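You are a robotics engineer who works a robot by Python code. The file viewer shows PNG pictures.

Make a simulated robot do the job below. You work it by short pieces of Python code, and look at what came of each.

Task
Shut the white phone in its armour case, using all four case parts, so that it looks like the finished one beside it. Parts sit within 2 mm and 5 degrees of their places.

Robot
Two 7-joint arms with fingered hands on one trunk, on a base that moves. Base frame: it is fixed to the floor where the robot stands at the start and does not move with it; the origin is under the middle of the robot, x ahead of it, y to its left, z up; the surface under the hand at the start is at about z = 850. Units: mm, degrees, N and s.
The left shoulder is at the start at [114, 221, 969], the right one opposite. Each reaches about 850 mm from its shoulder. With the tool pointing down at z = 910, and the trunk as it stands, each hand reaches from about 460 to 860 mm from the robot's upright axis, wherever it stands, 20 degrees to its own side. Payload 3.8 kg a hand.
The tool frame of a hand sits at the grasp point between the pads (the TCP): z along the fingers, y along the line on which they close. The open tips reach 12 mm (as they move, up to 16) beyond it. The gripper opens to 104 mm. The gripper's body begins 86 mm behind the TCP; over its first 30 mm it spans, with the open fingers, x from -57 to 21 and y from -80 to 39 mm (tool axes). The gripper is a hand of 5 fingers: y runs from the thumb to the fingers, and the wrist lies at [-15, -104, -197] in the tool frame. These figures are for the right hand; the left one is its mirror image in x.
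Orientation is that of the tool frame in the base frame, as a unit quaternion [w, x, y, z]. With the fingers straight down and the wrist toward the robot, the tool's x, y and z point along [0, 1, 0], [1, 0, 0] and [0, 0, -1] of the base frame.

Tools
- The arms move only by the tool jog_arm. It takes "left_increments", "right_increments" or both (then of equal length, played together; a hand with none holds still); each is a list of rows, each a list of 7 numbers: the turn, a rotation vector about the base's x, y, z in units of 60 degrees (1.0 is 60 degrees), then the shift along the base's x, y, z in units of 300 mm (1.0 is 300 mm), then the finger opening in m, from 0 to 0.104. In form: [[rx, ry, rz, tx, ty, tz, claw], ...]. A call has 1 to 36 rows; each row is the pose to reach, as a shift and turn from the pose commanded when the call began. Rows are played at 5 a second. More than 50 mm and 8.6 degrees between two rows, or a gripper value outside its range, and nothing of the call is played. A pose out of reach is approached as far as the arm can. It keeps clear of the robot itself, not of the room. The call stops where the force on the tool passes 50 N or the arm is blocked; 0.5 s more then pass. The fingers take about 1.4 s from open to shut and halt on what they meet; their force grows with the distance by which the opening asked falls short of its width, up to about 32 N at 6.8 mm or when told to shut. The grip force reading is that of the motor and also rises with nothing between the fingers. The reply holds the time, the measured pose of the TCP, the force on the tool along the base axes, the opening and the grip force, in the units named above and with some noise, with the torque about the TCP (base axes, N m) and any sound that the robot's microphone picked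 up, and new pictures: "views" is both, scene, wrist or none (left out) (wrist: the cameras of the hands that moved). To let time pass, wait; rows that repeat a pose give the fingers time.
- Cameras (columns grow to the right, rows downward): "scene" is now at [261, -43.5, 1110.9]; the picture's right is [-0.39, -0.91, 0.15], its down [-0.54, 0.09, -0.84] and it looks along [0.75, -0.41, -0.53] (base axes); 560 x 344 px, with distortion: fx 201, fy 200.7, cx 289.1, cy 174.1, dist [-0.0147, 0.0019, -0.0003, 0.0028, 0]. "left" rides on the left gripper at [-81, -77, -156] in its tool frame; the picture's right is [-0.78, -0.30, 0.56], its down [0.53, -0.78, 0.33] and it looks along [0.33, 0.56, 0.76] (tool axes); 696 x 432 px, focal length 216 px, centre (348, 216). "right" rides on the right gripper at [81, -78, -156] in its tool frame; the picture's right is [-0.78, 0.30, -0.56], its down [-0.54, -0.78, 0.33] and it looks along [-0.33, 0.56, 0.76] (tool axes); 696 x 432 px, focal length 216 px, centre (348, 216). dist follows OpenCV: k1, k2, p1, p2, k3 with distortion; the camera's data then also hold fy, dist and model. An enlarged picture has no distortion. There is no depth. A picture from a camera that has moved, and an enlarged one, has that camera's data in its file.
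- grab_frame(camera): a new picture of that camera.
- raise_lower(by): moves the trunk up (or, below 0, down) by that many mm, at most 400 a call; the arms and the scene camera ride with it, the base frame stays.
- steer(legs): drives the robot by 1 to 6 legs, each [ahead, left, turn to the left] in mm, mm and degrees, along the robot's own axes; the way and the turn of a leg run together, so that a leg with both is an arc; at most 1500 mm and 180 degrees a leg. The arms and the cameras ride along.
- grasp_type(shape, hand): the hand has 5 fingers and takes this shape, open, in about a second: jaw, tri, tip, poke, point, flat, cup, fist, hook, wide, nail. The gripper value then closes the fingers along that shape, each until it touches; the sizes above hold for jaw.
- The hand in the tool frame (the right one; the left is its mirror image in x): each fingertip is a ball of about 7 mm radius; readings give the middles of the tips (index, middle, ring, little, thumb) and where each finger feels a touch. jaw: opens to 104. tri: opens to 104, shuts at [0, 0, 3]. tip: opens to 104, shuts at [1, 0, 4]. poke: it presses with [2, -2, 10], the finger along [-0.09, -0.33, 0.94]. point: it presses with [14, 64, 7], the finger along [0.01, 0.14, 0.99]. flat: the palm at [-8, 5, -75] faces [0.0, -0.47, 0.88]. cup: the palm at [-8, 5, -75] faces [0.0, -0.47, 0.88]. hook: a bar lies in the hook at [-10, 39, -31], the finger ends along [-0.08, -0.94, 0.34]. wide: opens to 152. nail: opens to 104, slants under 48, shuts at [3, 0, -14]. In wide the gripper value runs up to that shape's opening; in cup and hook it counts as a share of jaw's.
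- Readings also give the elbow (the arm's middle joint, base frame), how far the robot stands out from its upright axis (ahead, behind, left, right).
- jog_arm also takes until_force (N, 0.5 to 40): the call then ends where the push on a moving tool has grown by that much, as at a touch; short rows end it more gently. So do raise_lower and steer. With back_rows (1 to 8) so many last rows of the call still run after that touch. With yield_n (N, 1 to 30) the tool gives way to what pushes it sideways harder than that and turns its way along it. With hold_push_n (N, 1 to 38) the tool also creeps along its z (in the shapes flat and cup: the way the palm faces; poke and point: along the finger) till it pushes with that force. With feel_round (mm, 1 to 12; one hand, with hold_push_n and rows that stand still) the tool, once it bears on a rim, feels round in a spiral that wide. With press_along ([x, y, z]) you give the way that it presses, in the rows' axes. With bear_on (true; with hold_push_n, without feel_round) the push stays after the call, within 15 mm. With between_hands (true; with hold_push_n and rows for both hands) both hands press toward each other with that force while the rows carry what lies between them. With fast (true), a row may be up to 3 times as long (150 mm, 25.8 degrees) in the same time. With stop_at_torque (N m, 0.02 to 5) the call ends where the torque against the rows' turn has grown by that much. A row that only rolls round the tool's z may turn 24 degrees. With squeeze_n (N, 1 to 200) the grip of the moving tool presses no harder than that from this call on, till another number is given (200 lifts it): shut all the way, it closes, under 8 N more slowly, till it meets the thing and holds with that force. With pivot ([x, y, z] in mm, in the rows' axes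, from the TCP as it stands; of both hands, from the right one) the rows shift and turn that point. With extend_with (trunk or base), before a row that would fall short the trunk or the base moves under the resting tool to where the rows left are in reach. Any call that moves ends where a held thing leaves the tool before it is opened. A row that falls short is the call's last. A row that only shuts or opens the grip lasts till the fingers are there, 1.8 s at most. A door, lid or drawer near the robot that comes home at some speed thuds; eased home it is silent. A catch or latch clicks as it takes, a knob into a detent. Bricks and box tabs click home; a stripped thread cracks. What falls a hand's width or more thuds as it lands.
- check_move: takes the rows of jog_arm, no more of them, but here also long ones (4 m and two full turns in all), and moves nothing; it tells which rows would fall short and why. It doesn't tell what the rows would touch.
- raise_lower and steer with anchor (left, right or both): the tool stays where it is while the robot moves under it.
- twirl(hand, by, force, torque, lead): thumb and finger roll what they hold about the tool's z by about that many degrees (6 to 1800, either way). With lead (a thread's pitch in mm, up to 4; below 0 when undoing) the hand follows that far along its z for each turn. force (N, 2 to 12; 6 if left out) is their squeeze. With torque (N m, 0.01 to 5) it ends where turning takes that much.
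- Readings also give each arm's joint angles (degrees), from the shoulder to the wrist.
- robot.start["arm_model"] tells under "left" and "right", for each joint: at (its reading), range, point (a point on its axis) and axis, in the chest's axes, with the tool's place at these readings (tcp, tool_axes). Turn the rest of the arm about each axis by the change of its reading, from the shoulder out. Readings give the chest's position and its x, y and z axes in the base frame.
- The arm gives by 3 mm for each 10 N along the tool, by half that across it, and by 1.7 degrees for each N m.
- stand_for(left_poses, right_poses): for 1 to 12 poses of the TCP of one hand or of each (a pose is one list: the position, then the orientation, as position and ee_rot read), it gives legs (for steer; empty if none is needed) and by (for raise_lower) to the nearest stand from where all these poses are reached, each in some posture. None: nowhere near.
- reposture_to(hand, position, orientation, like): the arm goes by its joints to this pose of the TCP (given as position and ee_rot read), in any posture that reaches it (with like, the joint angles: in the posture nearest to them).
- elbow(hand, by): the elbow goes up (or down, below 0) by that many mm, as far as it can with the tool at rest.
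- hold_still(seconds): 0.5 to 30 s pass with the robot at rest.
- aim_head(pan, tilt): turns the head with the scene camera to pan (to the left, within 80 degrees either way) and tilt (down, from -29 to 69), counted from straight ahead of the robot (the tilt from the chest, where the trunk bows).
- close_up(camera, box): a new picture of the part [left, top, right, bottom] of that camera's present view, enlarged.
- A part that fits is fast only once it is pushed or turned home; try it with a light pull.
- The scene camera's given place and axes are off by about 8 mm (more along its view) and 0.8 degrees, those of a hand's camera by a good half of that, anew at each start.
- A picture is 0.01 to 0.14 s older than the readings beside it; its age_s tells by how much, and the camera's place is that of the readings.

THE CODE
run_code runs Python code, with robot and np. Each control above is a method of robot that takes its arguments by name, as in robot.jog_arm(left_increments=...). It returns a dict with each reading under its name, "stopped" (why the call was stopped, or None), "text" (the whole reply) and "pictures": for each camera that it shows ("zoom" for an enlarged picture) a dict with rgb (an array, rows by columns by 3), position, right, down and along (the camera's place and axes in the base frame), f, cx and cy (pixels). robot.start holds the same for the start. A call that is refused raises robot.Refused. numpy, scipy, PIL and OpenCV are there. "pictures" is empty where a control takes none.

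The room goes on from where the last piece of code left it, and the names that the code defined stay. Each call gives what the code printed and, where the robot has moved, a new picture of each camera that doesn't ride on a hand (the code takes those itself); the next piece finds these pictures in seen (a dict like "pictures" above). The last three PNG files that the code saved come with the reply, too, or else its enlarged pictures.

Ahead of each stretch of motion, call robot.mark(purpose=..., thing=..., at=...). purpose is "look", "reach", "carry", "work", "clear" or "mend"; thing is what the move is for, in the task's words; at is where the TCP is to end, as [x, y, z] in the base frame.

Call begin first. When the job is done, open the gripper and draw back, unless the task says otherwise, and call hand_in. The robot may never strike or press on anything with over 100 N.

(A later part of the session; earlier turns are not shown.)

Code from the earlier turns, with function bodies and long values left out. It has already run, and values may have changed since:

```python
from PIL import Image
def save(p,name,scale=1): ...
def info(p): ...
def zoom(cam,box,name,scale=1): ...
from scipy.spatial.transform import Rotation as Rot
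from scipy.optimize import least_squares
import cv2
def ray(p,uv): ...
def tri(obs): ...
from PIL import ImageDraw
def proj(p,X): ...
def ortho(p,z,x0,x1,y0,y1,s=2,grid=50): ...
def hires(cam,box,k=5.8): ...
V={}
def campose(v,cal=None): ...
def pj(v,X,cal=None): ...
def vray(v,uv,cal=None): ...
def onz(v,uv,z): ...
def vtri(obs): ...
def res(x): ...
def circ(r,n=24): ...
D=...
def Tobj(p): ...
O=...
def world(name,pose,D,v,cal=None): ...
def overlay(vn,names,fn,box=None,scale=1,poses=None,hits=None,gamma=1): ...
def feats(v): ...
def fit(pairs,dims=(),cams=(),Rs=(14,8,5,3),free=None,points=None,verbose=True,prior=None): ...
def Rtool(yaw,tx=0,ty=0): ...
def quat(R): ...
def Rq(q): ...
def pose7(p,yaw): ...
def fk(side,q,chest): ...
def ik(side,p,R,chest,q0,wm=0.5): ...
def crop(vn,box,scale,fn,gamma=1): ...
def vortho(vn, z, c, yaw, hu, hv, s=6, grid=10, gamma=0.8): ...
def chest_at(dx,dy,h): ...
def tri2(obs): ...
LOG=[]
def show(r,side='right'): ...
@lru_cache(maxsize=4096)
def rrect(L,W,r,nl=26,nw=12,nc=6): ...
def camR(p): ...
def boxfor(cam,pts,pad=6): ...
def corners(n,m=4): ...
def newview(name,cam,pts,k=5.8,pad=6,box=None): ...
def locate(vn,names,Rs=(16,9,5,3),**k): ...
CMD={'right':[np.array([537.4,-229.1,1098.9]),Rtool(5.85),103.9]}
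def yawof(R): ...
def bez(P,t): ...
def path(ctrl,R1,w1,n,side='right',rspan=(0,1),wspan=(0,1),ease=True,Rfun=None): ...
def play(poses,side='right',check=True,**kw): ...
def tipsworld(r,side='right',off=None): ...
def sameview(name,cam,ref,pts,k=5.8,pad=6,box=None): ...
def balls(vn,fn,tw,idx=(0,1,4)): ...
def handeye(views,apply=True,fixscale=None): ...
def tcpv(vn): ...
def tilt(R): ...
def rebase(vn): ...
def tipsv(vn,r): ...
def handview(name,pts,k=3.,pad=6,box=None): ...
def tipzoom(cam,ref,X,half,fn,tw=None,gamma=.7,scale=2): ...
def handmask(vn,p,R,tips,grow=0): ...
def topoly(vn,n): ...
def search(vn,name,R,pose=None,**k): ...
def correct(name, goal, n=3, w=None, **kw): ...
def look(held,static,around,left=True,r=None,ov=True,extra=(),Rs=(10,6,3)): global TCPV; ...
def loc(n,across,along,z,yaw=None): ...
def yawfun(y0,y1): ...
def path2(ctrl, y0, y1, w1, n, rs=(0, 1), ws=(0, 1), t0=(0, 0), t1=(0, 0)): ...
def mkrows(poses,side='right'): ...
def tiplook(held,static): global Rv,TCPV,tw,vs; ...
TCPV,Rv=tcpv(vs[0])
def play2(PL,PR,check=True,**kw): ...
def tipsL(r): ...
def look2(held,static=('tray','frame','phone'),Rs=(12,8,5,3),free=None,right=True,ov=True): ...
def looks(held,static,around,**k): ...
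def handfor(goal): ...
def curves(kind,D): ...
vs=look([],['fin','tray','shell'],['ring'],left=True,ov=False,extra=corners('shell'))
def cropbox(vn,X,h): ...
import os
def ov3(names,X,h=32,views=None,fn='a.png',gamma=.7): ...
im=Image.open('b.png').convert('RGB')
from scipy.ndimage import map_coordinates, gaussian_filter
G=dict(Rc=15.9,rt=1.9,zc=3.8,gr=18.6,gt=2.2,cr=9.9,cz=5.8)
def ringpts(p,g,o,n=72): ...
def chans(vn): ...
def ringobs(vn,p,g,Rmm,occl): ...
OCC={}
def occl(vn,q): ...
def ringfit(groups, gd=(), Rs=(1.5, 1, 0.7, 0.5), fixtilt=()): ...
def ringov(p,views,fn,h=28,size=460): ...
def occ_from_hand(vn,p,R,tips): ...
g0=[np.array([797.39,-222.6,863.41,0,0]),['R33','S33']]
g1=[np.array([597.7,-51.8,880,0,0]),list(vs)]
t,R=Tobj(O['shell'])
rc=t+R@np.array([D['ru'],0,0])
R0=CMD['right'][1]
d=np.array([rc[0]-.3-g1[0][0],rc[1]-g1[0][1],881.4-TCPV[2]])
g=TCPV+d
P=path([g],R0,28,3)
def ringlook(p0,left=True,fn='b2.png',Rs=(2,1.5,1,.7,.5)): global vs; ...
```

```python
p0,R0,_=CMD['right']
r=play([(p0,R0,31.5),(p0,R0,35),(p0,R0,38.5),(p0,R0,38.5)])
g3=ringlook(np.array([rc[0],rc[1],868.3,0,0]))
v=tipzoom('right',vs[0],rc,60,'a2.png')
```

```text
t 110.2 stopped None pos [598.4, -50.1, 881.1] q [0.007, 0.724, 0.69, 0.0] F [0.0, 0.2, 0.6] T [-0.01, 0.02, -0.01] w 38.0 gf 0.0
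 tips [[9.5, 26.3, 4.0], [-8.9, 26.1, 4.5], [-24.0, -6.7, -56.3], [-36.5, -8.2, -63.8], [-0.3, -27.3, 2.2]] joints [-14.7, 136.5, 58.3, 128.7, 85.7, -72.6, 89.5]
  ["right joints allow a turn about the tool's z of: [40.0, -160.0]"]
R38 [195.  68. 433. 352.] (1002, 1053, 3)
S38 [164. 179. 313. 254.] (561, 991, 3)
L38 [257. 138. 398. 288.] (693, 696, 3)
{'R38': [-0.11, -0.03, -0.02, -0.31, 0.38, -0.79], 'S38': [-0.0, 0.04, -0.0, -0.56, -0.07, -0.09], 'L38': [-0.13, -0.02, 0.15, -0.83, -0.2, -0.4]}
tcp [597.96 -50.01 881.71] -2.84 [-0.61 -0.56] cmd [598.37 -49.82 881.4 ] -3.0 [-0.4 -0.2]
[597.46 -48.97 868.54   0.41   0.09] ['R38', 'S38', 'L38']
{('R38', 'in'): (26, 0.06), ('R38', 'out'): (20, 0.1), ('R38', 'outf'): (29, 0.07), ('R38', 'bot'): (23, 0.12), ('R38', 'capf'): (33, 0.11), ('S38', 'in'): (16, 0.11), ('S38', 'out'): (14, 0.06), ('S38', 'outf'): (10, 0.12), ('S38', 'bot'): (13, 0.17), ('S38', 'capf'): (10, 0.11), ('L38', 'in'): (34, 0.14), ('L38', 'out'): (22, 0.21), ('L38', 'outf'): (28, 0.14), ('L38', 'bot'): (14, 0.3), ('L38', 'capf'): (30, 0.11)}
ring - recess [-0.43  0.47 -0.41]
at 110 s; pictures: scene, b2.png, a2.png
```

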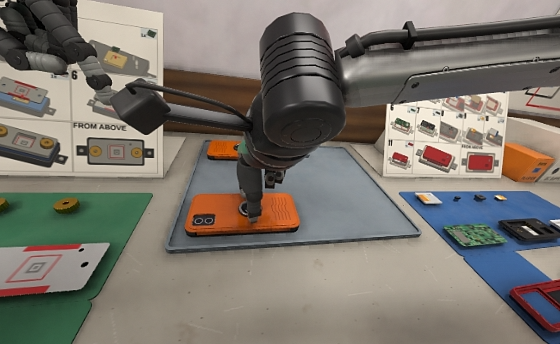

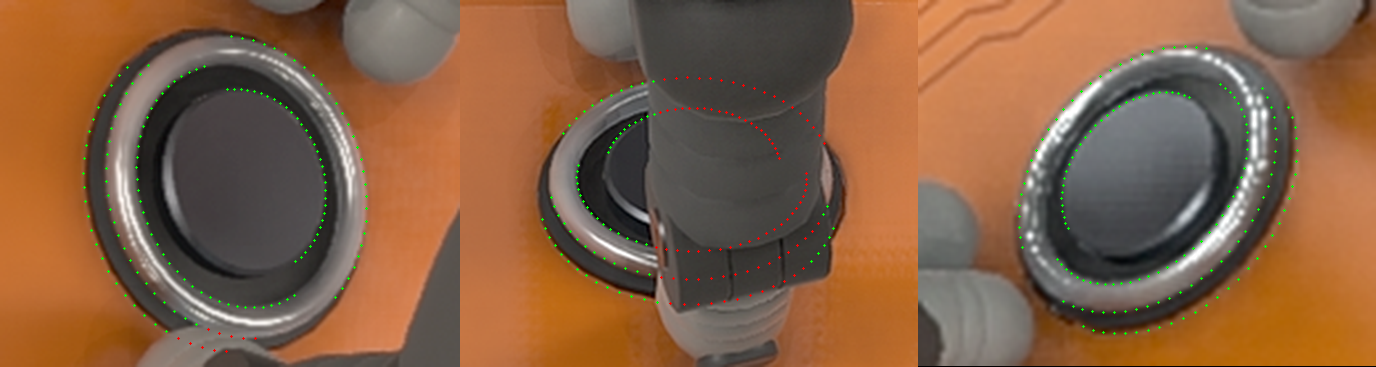

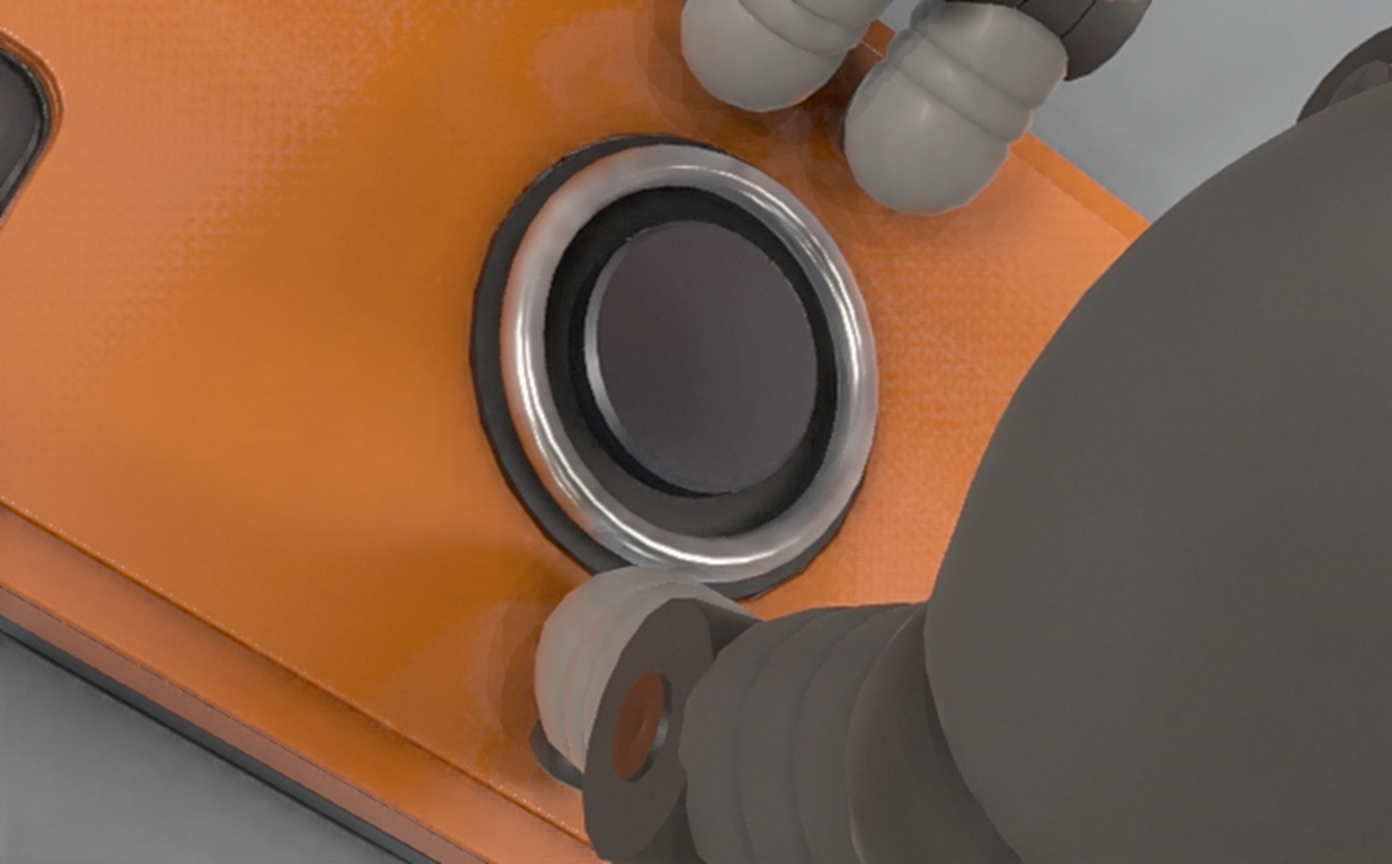

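```python
print([k for k in V.keys()][-40:])
for views in (['R33','S33'],['R34','S34'],['R38','L38']):
    gf=[np.array([814.28,-55.56,868.3,0,0]),views]
    try:
        for vn in views: print(vn,pj(V[vn],gf[0][:3]).round(0),V[vn]['rgb'].shape)
    except Exception as e: print(e)
newview('Sf','scene',corners('fin')+corners('shell'),pad=14);locate('Sf',['fin','tray','shell'],verbose=False)
newview('Lf','left',corners('fin')+corners('shell'),k=5,pad=14);locate('Lf',['fin','tray','shell'],verbose=False)
gf=[np.array([814.28,-55.56,868.3,0,0]),['R33','R34','R38','Lf']];ringfit([gf]);ringov(gf[0],gf[1],'a2.png',size=345)
v=tipzoom('left',vs[2],rc,36,'b2.png')
v=tipzoom('scene',vs[1],rc,26,'c2.png')
```

```text
['R23', 'S23', 'L23', 'R24', 'S24', 'L24', 'R25', 'S25', 'L25', 'R26', 'S26', 'R27', 'S27', 'S28', 'R29', 'S29', 'R30', 'S30', 'L30', 'R31', 'S31', 'L31', 'R32', 'S32', 'L32', 'R33', 'S33', 'R34', 'S34', 'R35', 'S35', 'R36', 'S36', 'L36', 'R37', 'S37', 'L37', 'R38', 'S38', 'L38']
R33 [454. 341.] (1296, 2088, 3)
S33 [559. 143.] (812, 1274, 3)
R34 [446. 344.] (966, 1191, 3)
S34 [-67. 117.] (344, 560, 3)
R38 [722. 247.] (1002, 1053, 3)
L38 [223. 409.] (693, 696, 3)
Sf [164. 128. 313. 254.] (834, 993, 3)
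Lf [258. 116. 423. 287.] (1004, 1109, 3)
[814.19 -55.39 868.16   0.1    0.4 ] ['R33', 'R34', 'R38', 'Lf']
{('R33', 'in'): (39, 0.04), ('R33', 'out'): (29, 0.1), ('R33', 'outf'): (30, 0.13), ('R33', 'bot'): (26, 0.08), ('R33', 'capf'): (33, 0.07), ('R34', 'in'): (39, 0.06), ('R34', 'out'): (29, 0.03), ('R34', 'outf'): (29, 0.06), ('R34', 'bot'): (24, 0.14), ('R34', 'capf'): (33, 0.14), ('R38', 'in'): (37, 0.14), ('R38', 'out'): (22, 0.11), ('R38', 'outf'): (22, 0.13), ('R38', 'bot'): (19, 0.31)}
at 110 s; pictures: a2.png, b2.png, c2.png
```

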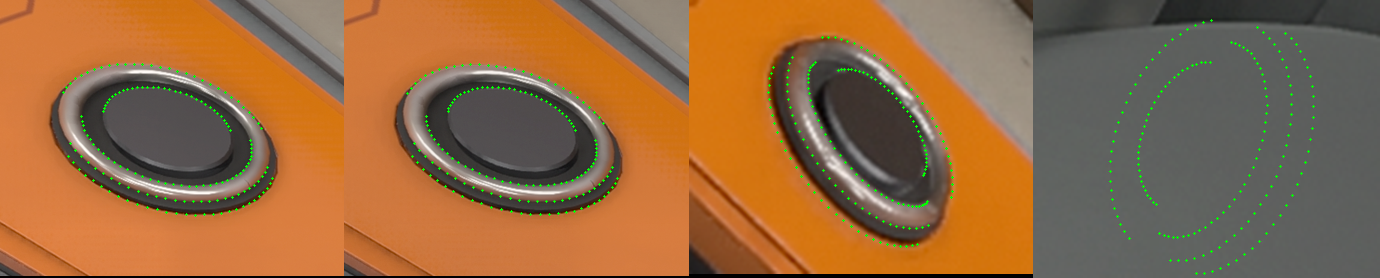

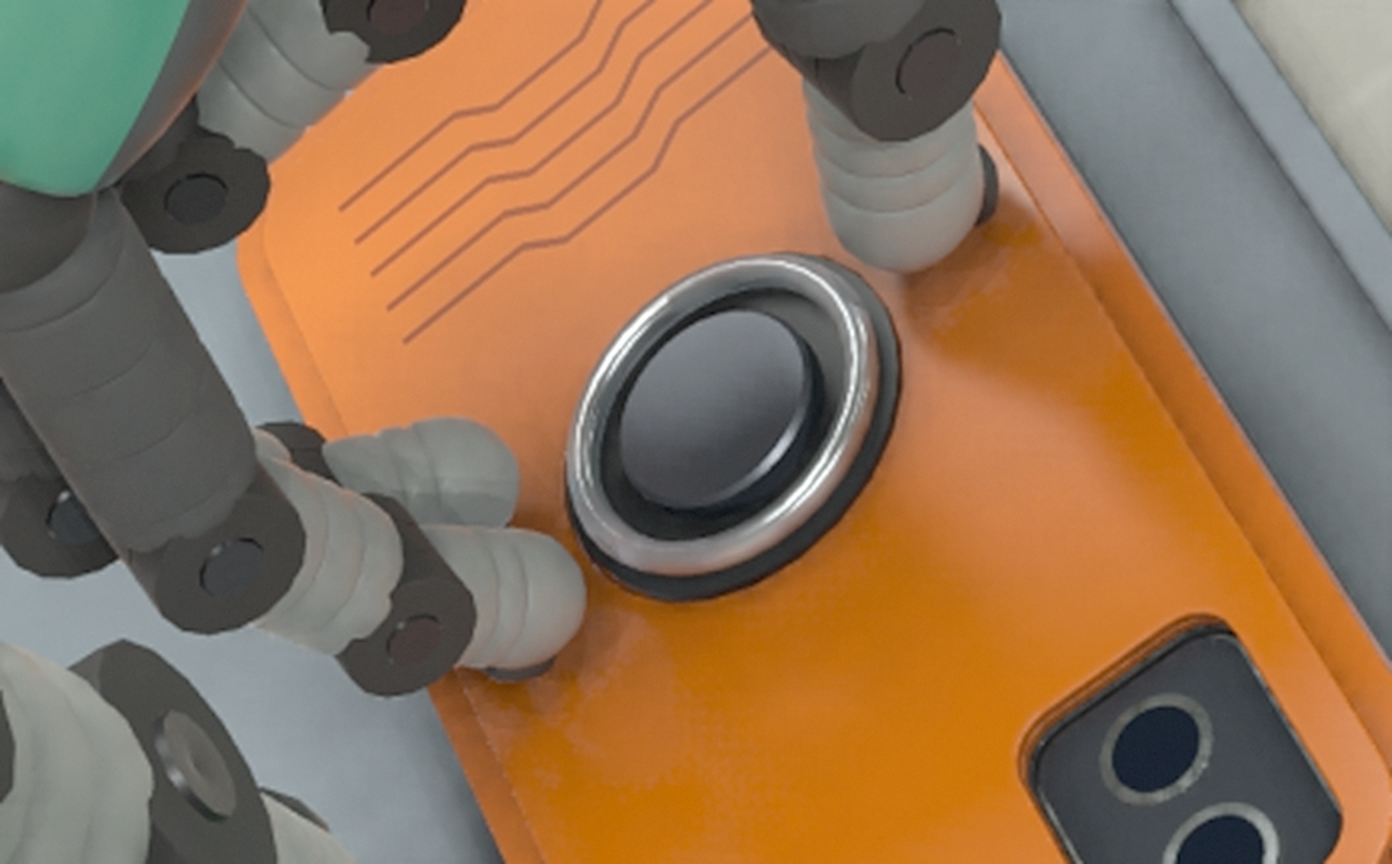

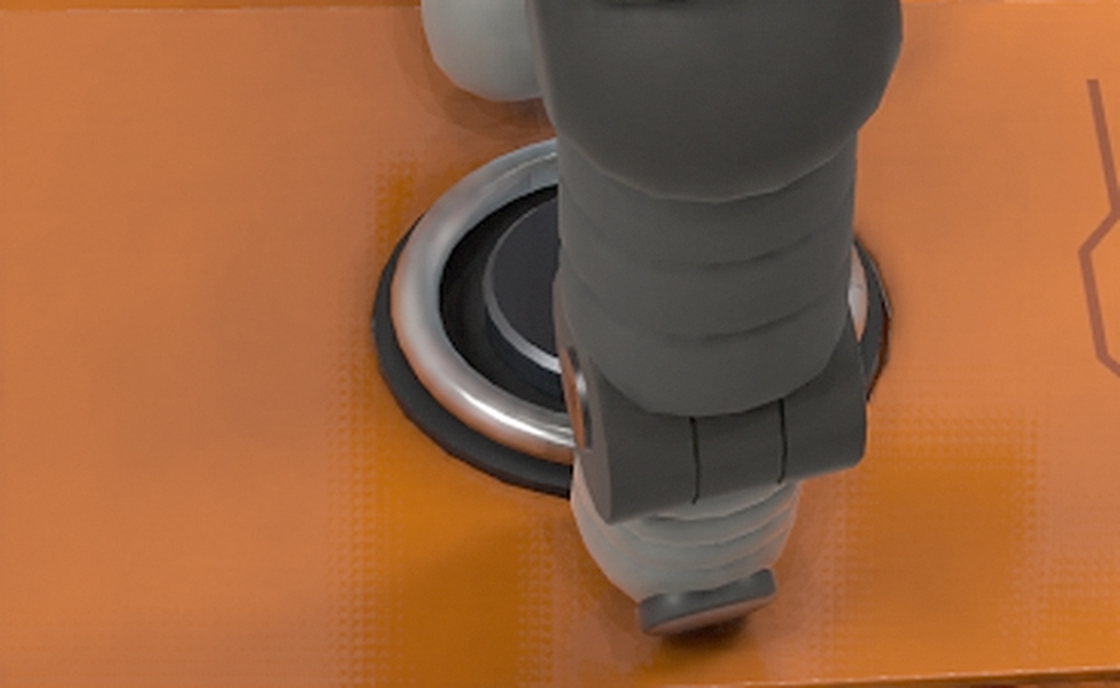

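```python
CMD['right'][0]=TCPV.copy();p0,R0,_=CMD['right']
c=np.array([g3[0][0]-.3,g3[0][1],0])
robot.mark(purpose='work',thing='ring: press it home in the shell',at=[float(c[0]),float(c[1]),885.0])
P=[(p0+[0,0,4.5],R0,38.5),(c+[0,0,889.5],R0,35),(c+[0,0,890.5],R0,24),(c+[0,0,890],R0,13),(c+[0,0,888.5],R0,4),(c+[0,0,887],R0,4)]
r=play(P)
p1=CMD['right'][0]
r=play([(p1,R0,4)]*10,check=False,hold_push_n=22)
print(r['text'])
```

```text
t 113.1 stopped None pos [595.9, -49.0, 886.1] q [0.007, 0.724, 0.69, 0.0] F [0.2, 0.1, -0.6] T [0.0, 0.0, -0.03] w 6.0 gf 0.0
 tips [[8.3, 8.3, 2.8], [-9.0, 8.0, 3.4], [-24.0, -6.7, -56.3], [-36.5, -7.1, -62.3], [0.9, -8.5, 2.1]] joints [-14.3, 137.0, 58.9, 128.2, 86.7, -72.9, 89.2]
  ["right joints allow a turn about the tool's z of: [40.0, -160.0]"]
t 115.7 stopped None pos [597.1, -46.9, 885.1] q [0.008, 0.724, 0.69, 0.005] F [-2.0, -1.7, 22.7] T [0.06, 0.28, 0.03] w 3.3 gf 0.1
 tips [[9.3, 8.5, 3.5], [-9.4, 8.4, 3.5], [-25.7, -7.3, -54.9], [-37.3, -8.7, -63.0], [0.5, -8.8, 2.9]] joints [-14.5, 137.0, 58.4, 128.3, 85.9, -72.2, 89.7]
  ['right_touch: [[5.7, 11.1, 11.9], -, -, -, [3.7, -12.3, 11.9]]', "right joints allow a turn about the tool's z of: [40.0, -160.0]", 'heard: snap']
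clock: 115.7
left_position: [633.3, 163.7, 1028.7]
left_ee_rot: [-0.012, 0.999, -0.049, 0.001]
left_ft_force: [-0.2, -0.6, 0.6]
left_mean force: [-0.04, 0.1, 0.09]
left_ft_torque: [0.01, 0.02, 0.01]
left_grip_width: 96.0
left_grasp_force: 0.2
left_shape: point
left_fingertips: [[-13.9, 62.9, 0.2], [9.7, -7.2, -58.4], [24.9, -10.0, -61.5], [37.3, -9.6, -67.3], [-16.6, 30.3, -26.5]]
left_joint angles: [130.4, 31.3, -72.9, 67.1, 126.8, -100.1, -50.4]
left_elbow: [411.9, 396.7, 1059.1]
right_position: [597.1, -46.9, 885.1]
right_ee_rot: [0.008, 0.724, 0.69, 0.005]
right_ft_force: [-2.0, -1.7, 22.7]
right_mean force: [-1.47, -0.92, 19.31]
right_ft_torque: [0.06, 0.28, 0.03]
right_grip_width: 3.3
right_grasp_force: 0.1
right_shape: tri
right_fingertips: [[9.3, 8.5, 3.5], [-9.4, 8.4, 3.5], [-25.7, -7.3, -54.9], [-37.3, -8.7, -63.0], [0.5, -8.8, 2.9]]
right_touch: [[5.7, 11.1, 11.9], -, -, -, [3.7, -12.3, 11.9]]
right_joint angles: [-14.5, 137.0, 58.4, 128.3, 85.9, -72.2, 89.7]
right_elbow: [385.9, -367.6, 1143.2]
right joints allow a turn about the tool's z of: [40.0, -160.0]
trunk travel left (down, up): [-72.0, 384.0]
robot x, y, heading: [85.2, 7.6, 5.9]
stands out: [651.0, 371.0, 424.0, 469.0]
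chest position: [160.8, 17.8, 981.0]
chest axes: [[0.9239, 0.0948, -0.3707], [-0.1022, 0.9948, -0.0004], [0.3687, 0.0383, 0.9287]]
head pan, tilt: [-24.8, 12.3]
heard: snap
at 116 s; pictures: scene
```

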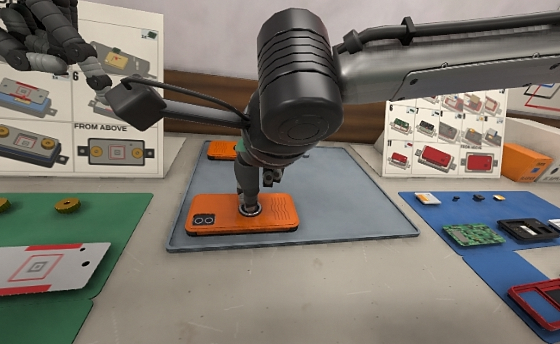

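```python
CMD['right'][0]=np.array([597.1,-47.5,884.0]);p0,R0,_=CMD['right']
g=np.array([575.,-160.,985.])
robot.mark(purpose='clear',thing='phone in its armour case',at=[float(a) for a in g])
P=path([p0+[0,0,70],g],R0,80,8,wspan=(.12,1))
print(np.array([np.r_[p[0],p[2]] for p in P]).round(1))
r=play(P)
O['ring']=np.r_[rc[:2],868.2,0]
vs=look([],['fin','tray','shell'],['shell'],left=True,ov=False)
fit([(v,'shell') for v in vs],Rs=(6,3))
fit([(v,'frame') for v in vs],Rs=(4,3),free={'frame':[0,1,3]})
for vn in vs: OCC[vn]=[]
g4=[np.r_[rc[:2],868.3,0,0],list(vs)];ringfit([g4]);ringov(g4[0],g4[1],'a2.png')
t,R=Tobj(O['shell']);rc=t+R@np.array([D['ru'],0,0]);print('ring - recess',(g4[0][:3]-rc).round(2))
gf=[np.array([814.28,-55.56,868.3,0,0]),list(vs)];ringfit([gf])
t,R=Tobj(O['fin']);print('finished ring - recess',(gf[0][:3]-(t+R@np.array([D['ru'],0,0]))).round(2))
v=tipzoom('scene',vs[1],np.array([598.6,-41.6,864]),68,'b2.png',scale=2.4)
v=tipzoom('scene',vs[1],np.array([813.3,-63.5,864]),44,'c2.png',scale=2.4)
```

```text
[[ 596.9  -48.3  895.8    4. ]
 [ 595.9  -53.5  914.3   10. ]
 [ 593.4  -66.4  934.8   22.7]
 [ 589.5  -86.1  952.6   36.8]
 [ 585.1 -108.8  966.1   50.9]
 [ 580.7 -130.8  975.6   63.7]
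 [ 577.2 -148.9  981.7   73.8]
 [ 575.  -160.   985.    80. ]]
t 117.8 stopped None pos [574.2, -162.1, 974.1] q [0.008, 0.724, 0.69, 0.001] F [0.6, 0.2, 0.4] T [0.01, 0.01, -0.03] w 77.2 gf 0.0
 tips [[9.3, 44.9, 3.9], [-9.0, 44.9, 4.1], [-25.7, -7.3, -54.9], [-37.3, -8.7, -63.0], [-0.2, -45.1, 3.0]] joints [0.6, 113.0, 59.1, 129.4, 95.1, -86.2, 65.4]
  ["right joints allow a turn about the tool's z of: [80.0, -170.0]"]
R39 [ 72.  58. 355. 290.] (779, 1122, 3)
S39 [164. 179. 313. 253.] (562, 992, 3)
L39 [257. 115. 424. 288.] (733, 697, 3)
{'R39': [-0.01, -0.06, 0.1, -0.48, 0.45, 0.73], 'S39': [-0.18, -0.08, 0.01, 0.42, -0.95, 0.01], 'L39': [-0.13, -0.01, 0.08, -0.79, -0.32, -0.52]}
tcp [ 574.06 -161.69  973.45] -2.82 [-0.74 -0.49] cmd [ 575. -160.  985.] -3.0 [-0.4 -0.2]
shell [598.73 -41.6  868.95  -5.43  -0.03  -0.09] {'R39': (148, 0.25), 'S39': (149, 0.27), 'L39': (111, 0.23)}
frame [598.76 -41.61 860.38  -5.75] {'R39': (1, 0.04), 'S39': (34, 0.23), 'L39': (20, 0.02)}
[597.69 -49.39 868.64   0.22   0.34] ['R39', 'S39', 'L39']
{('R39', 'in'): (26, 0.09), ('R39', 'out'): (5, 0.34), ('R39', 'outf'): (24, 0.18), ('R39', 'bot'): (21, 0.26), ('R39', 'capf'): (28, 0.25), ('S39', 'in'): (39, 0.06), ('S39', 'out'): (31, 0.07), ('S39', 'outf'): (29, 0.06), ('S39', 'bot'): (29, 0.14), ('S39', 'capf'): (33, 0.13), ('L39', 'in'): (37, 0.13), ('L39', 'out'): (21, 0.2), ('L39', 'outf'): (27, 0.17), ('L39', 'bot'): (28, 0.2), ('L39', 'capf'): (15, 0.14)}
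ring - recess [-0.29  0.03 -0.3 ]
[819.03 -54.77 864.16   0.24  -0.11] ['R39', 'S39', 'L39']
{('R39', 'in'): (36, 0.13), ('R39', 'out'): (18, 0.12), ('R39', 'outf'): (25, 0.07), ('R39', 'bot'): (27, 0.23)}
finished ring - recess [ 4.94  0.88 -4.86]
at 118 s; pictures: scene, a2.png, b2.png, c2.png
```

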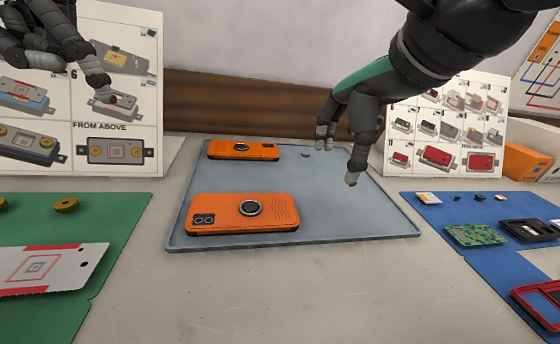

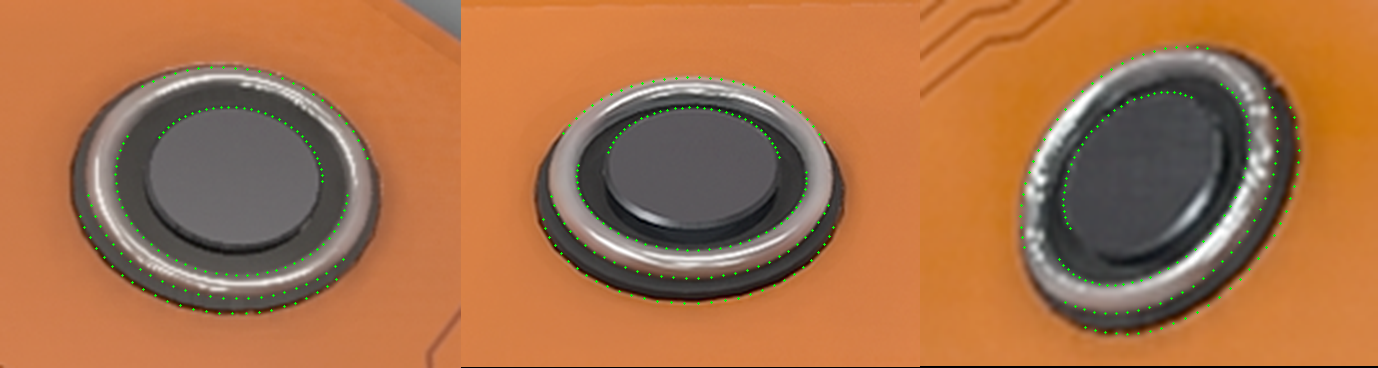

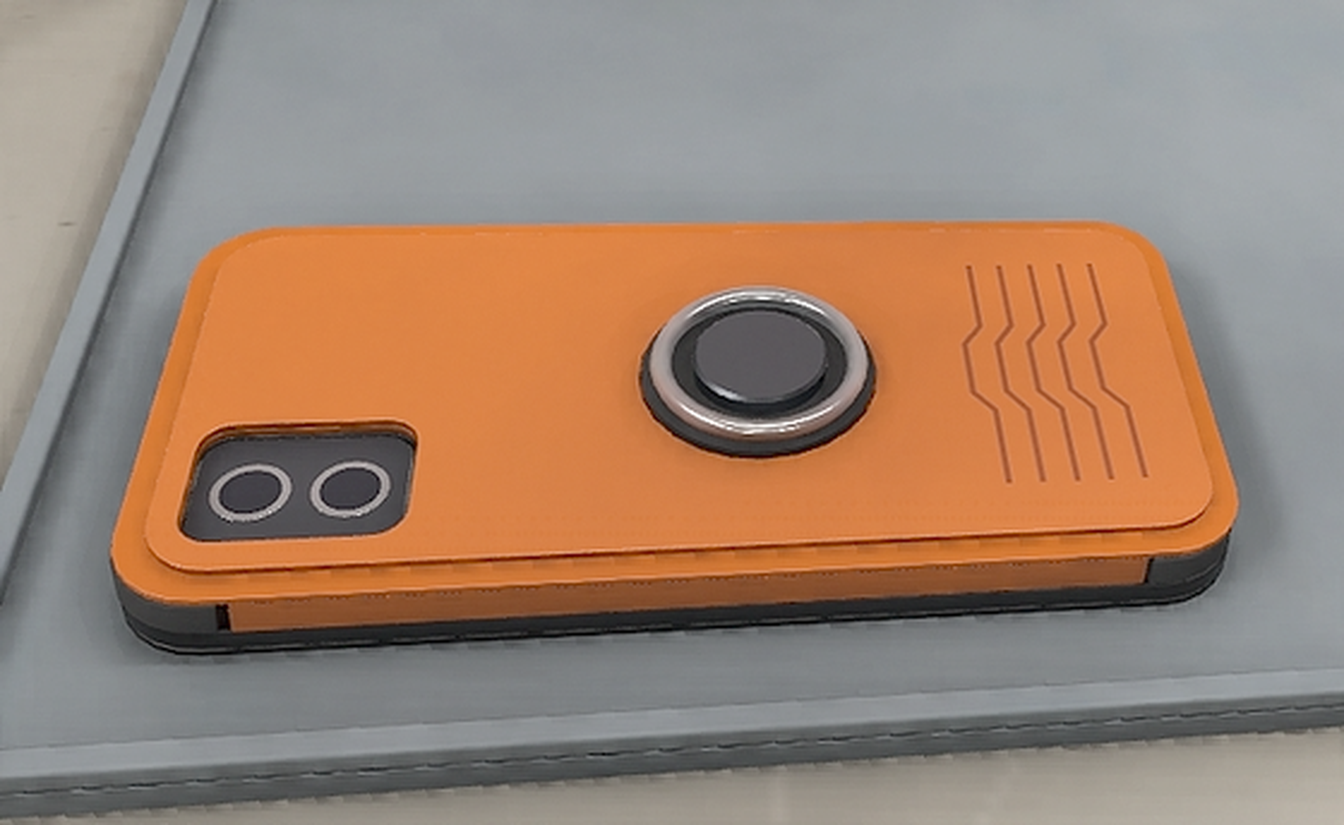

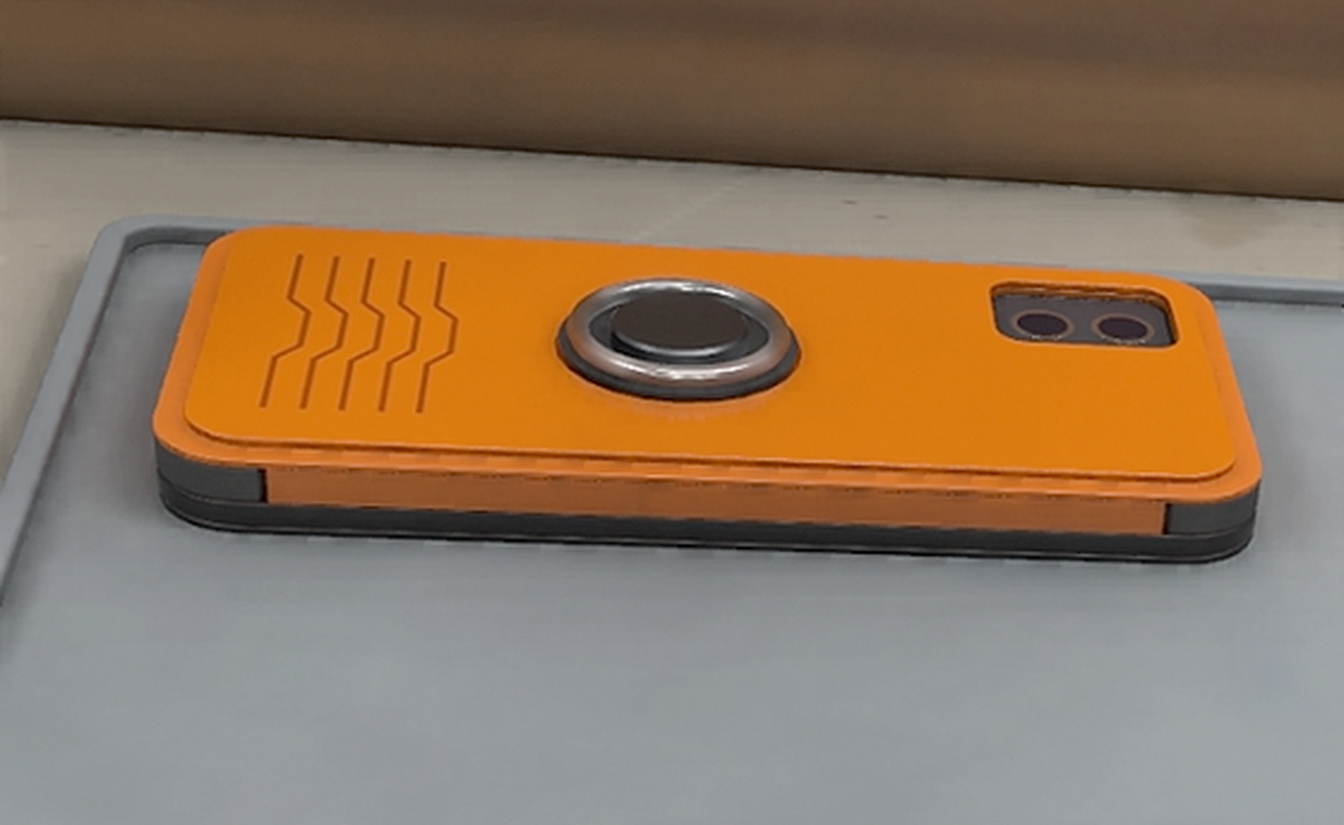

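```python
v=tipzoom('scene',vs[1],np.array([797.4,-222.6,860]),26,'a2.png',scale=1.5)
v=tipzoom('left',vs[2],np.array([598.6,-41.6,864]),110,'b2.png')
v=tipzoom('right',vs[0],np.array([680,-50,864]),230,'c2.png')
print({k:r[k] for k in ('left_position','right_position','left_grip_width','right_grip_width','left_ft_force','right_ft_force')})
```

```text
{'left_position': [634.6, 163.6, 1029.2], 'right_position': [574.2, -162.1, 974.1], 'left_grip_width': 96.0, 'right_grip_width': 77.2, 'left_ft_force': [-0.3, 1.1, 1.2], 'right_ft_force': [0.6, 0.2, 0.4]}
at 118 s; pictures: a2.png, b2.png, c2.png
```

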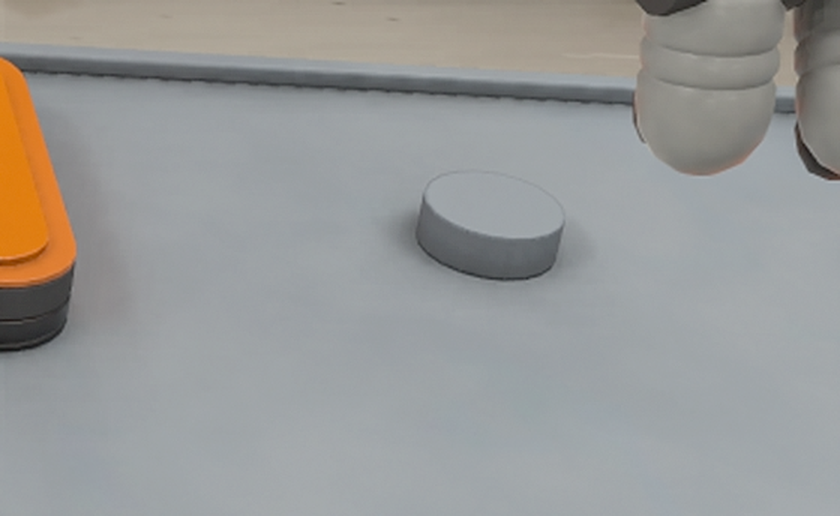

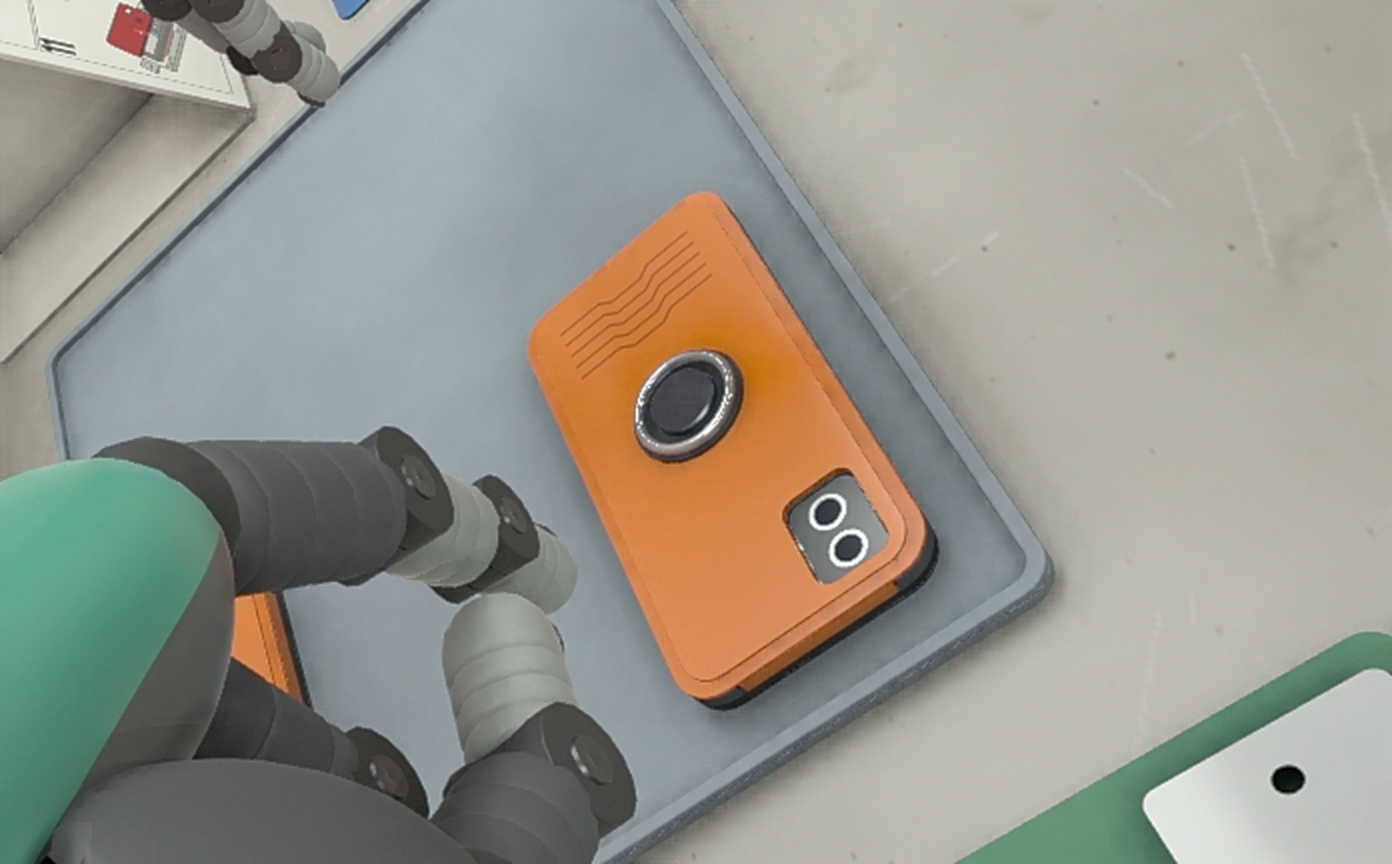

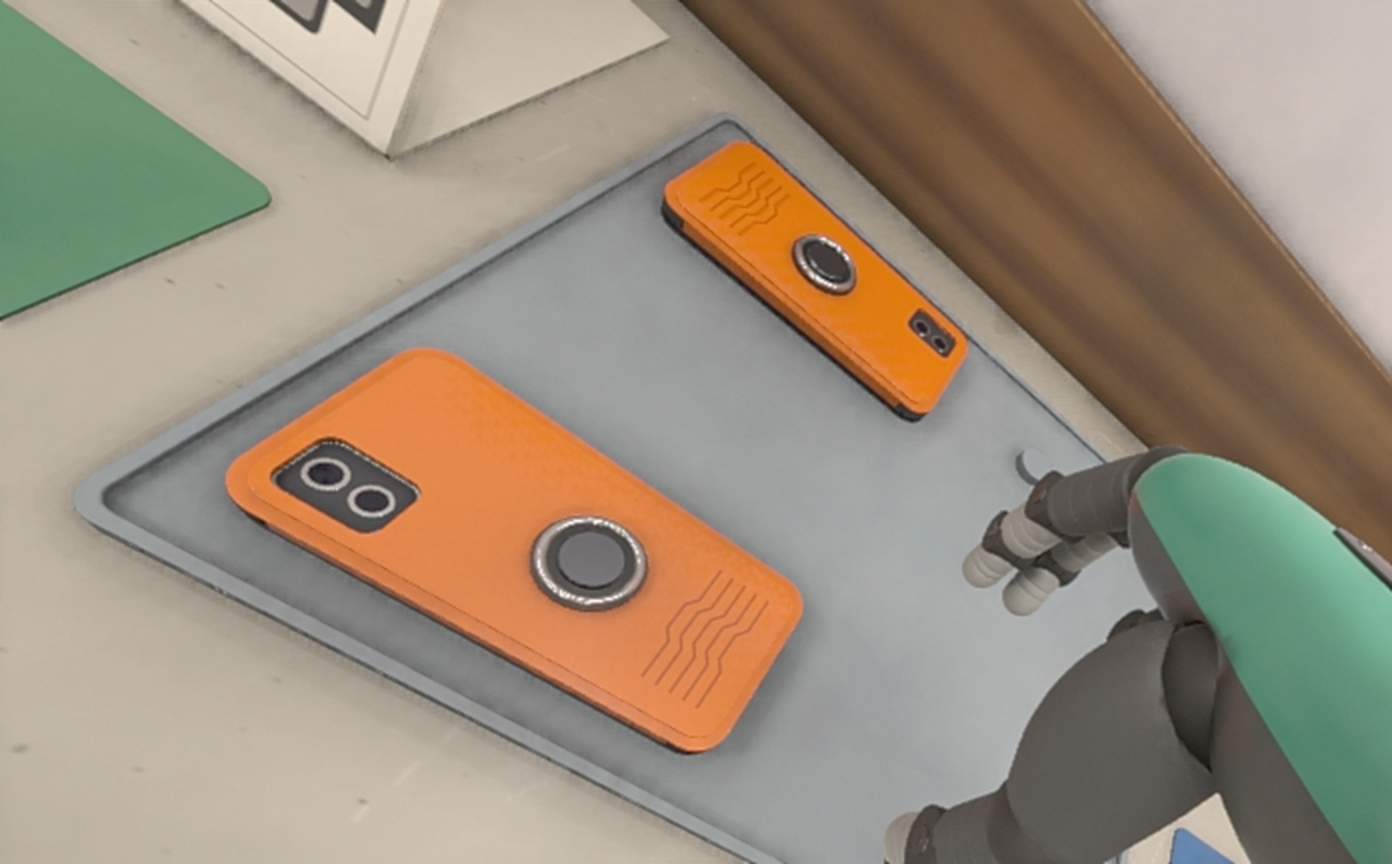

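Request:
hand_in()

```text
Handed in.
```

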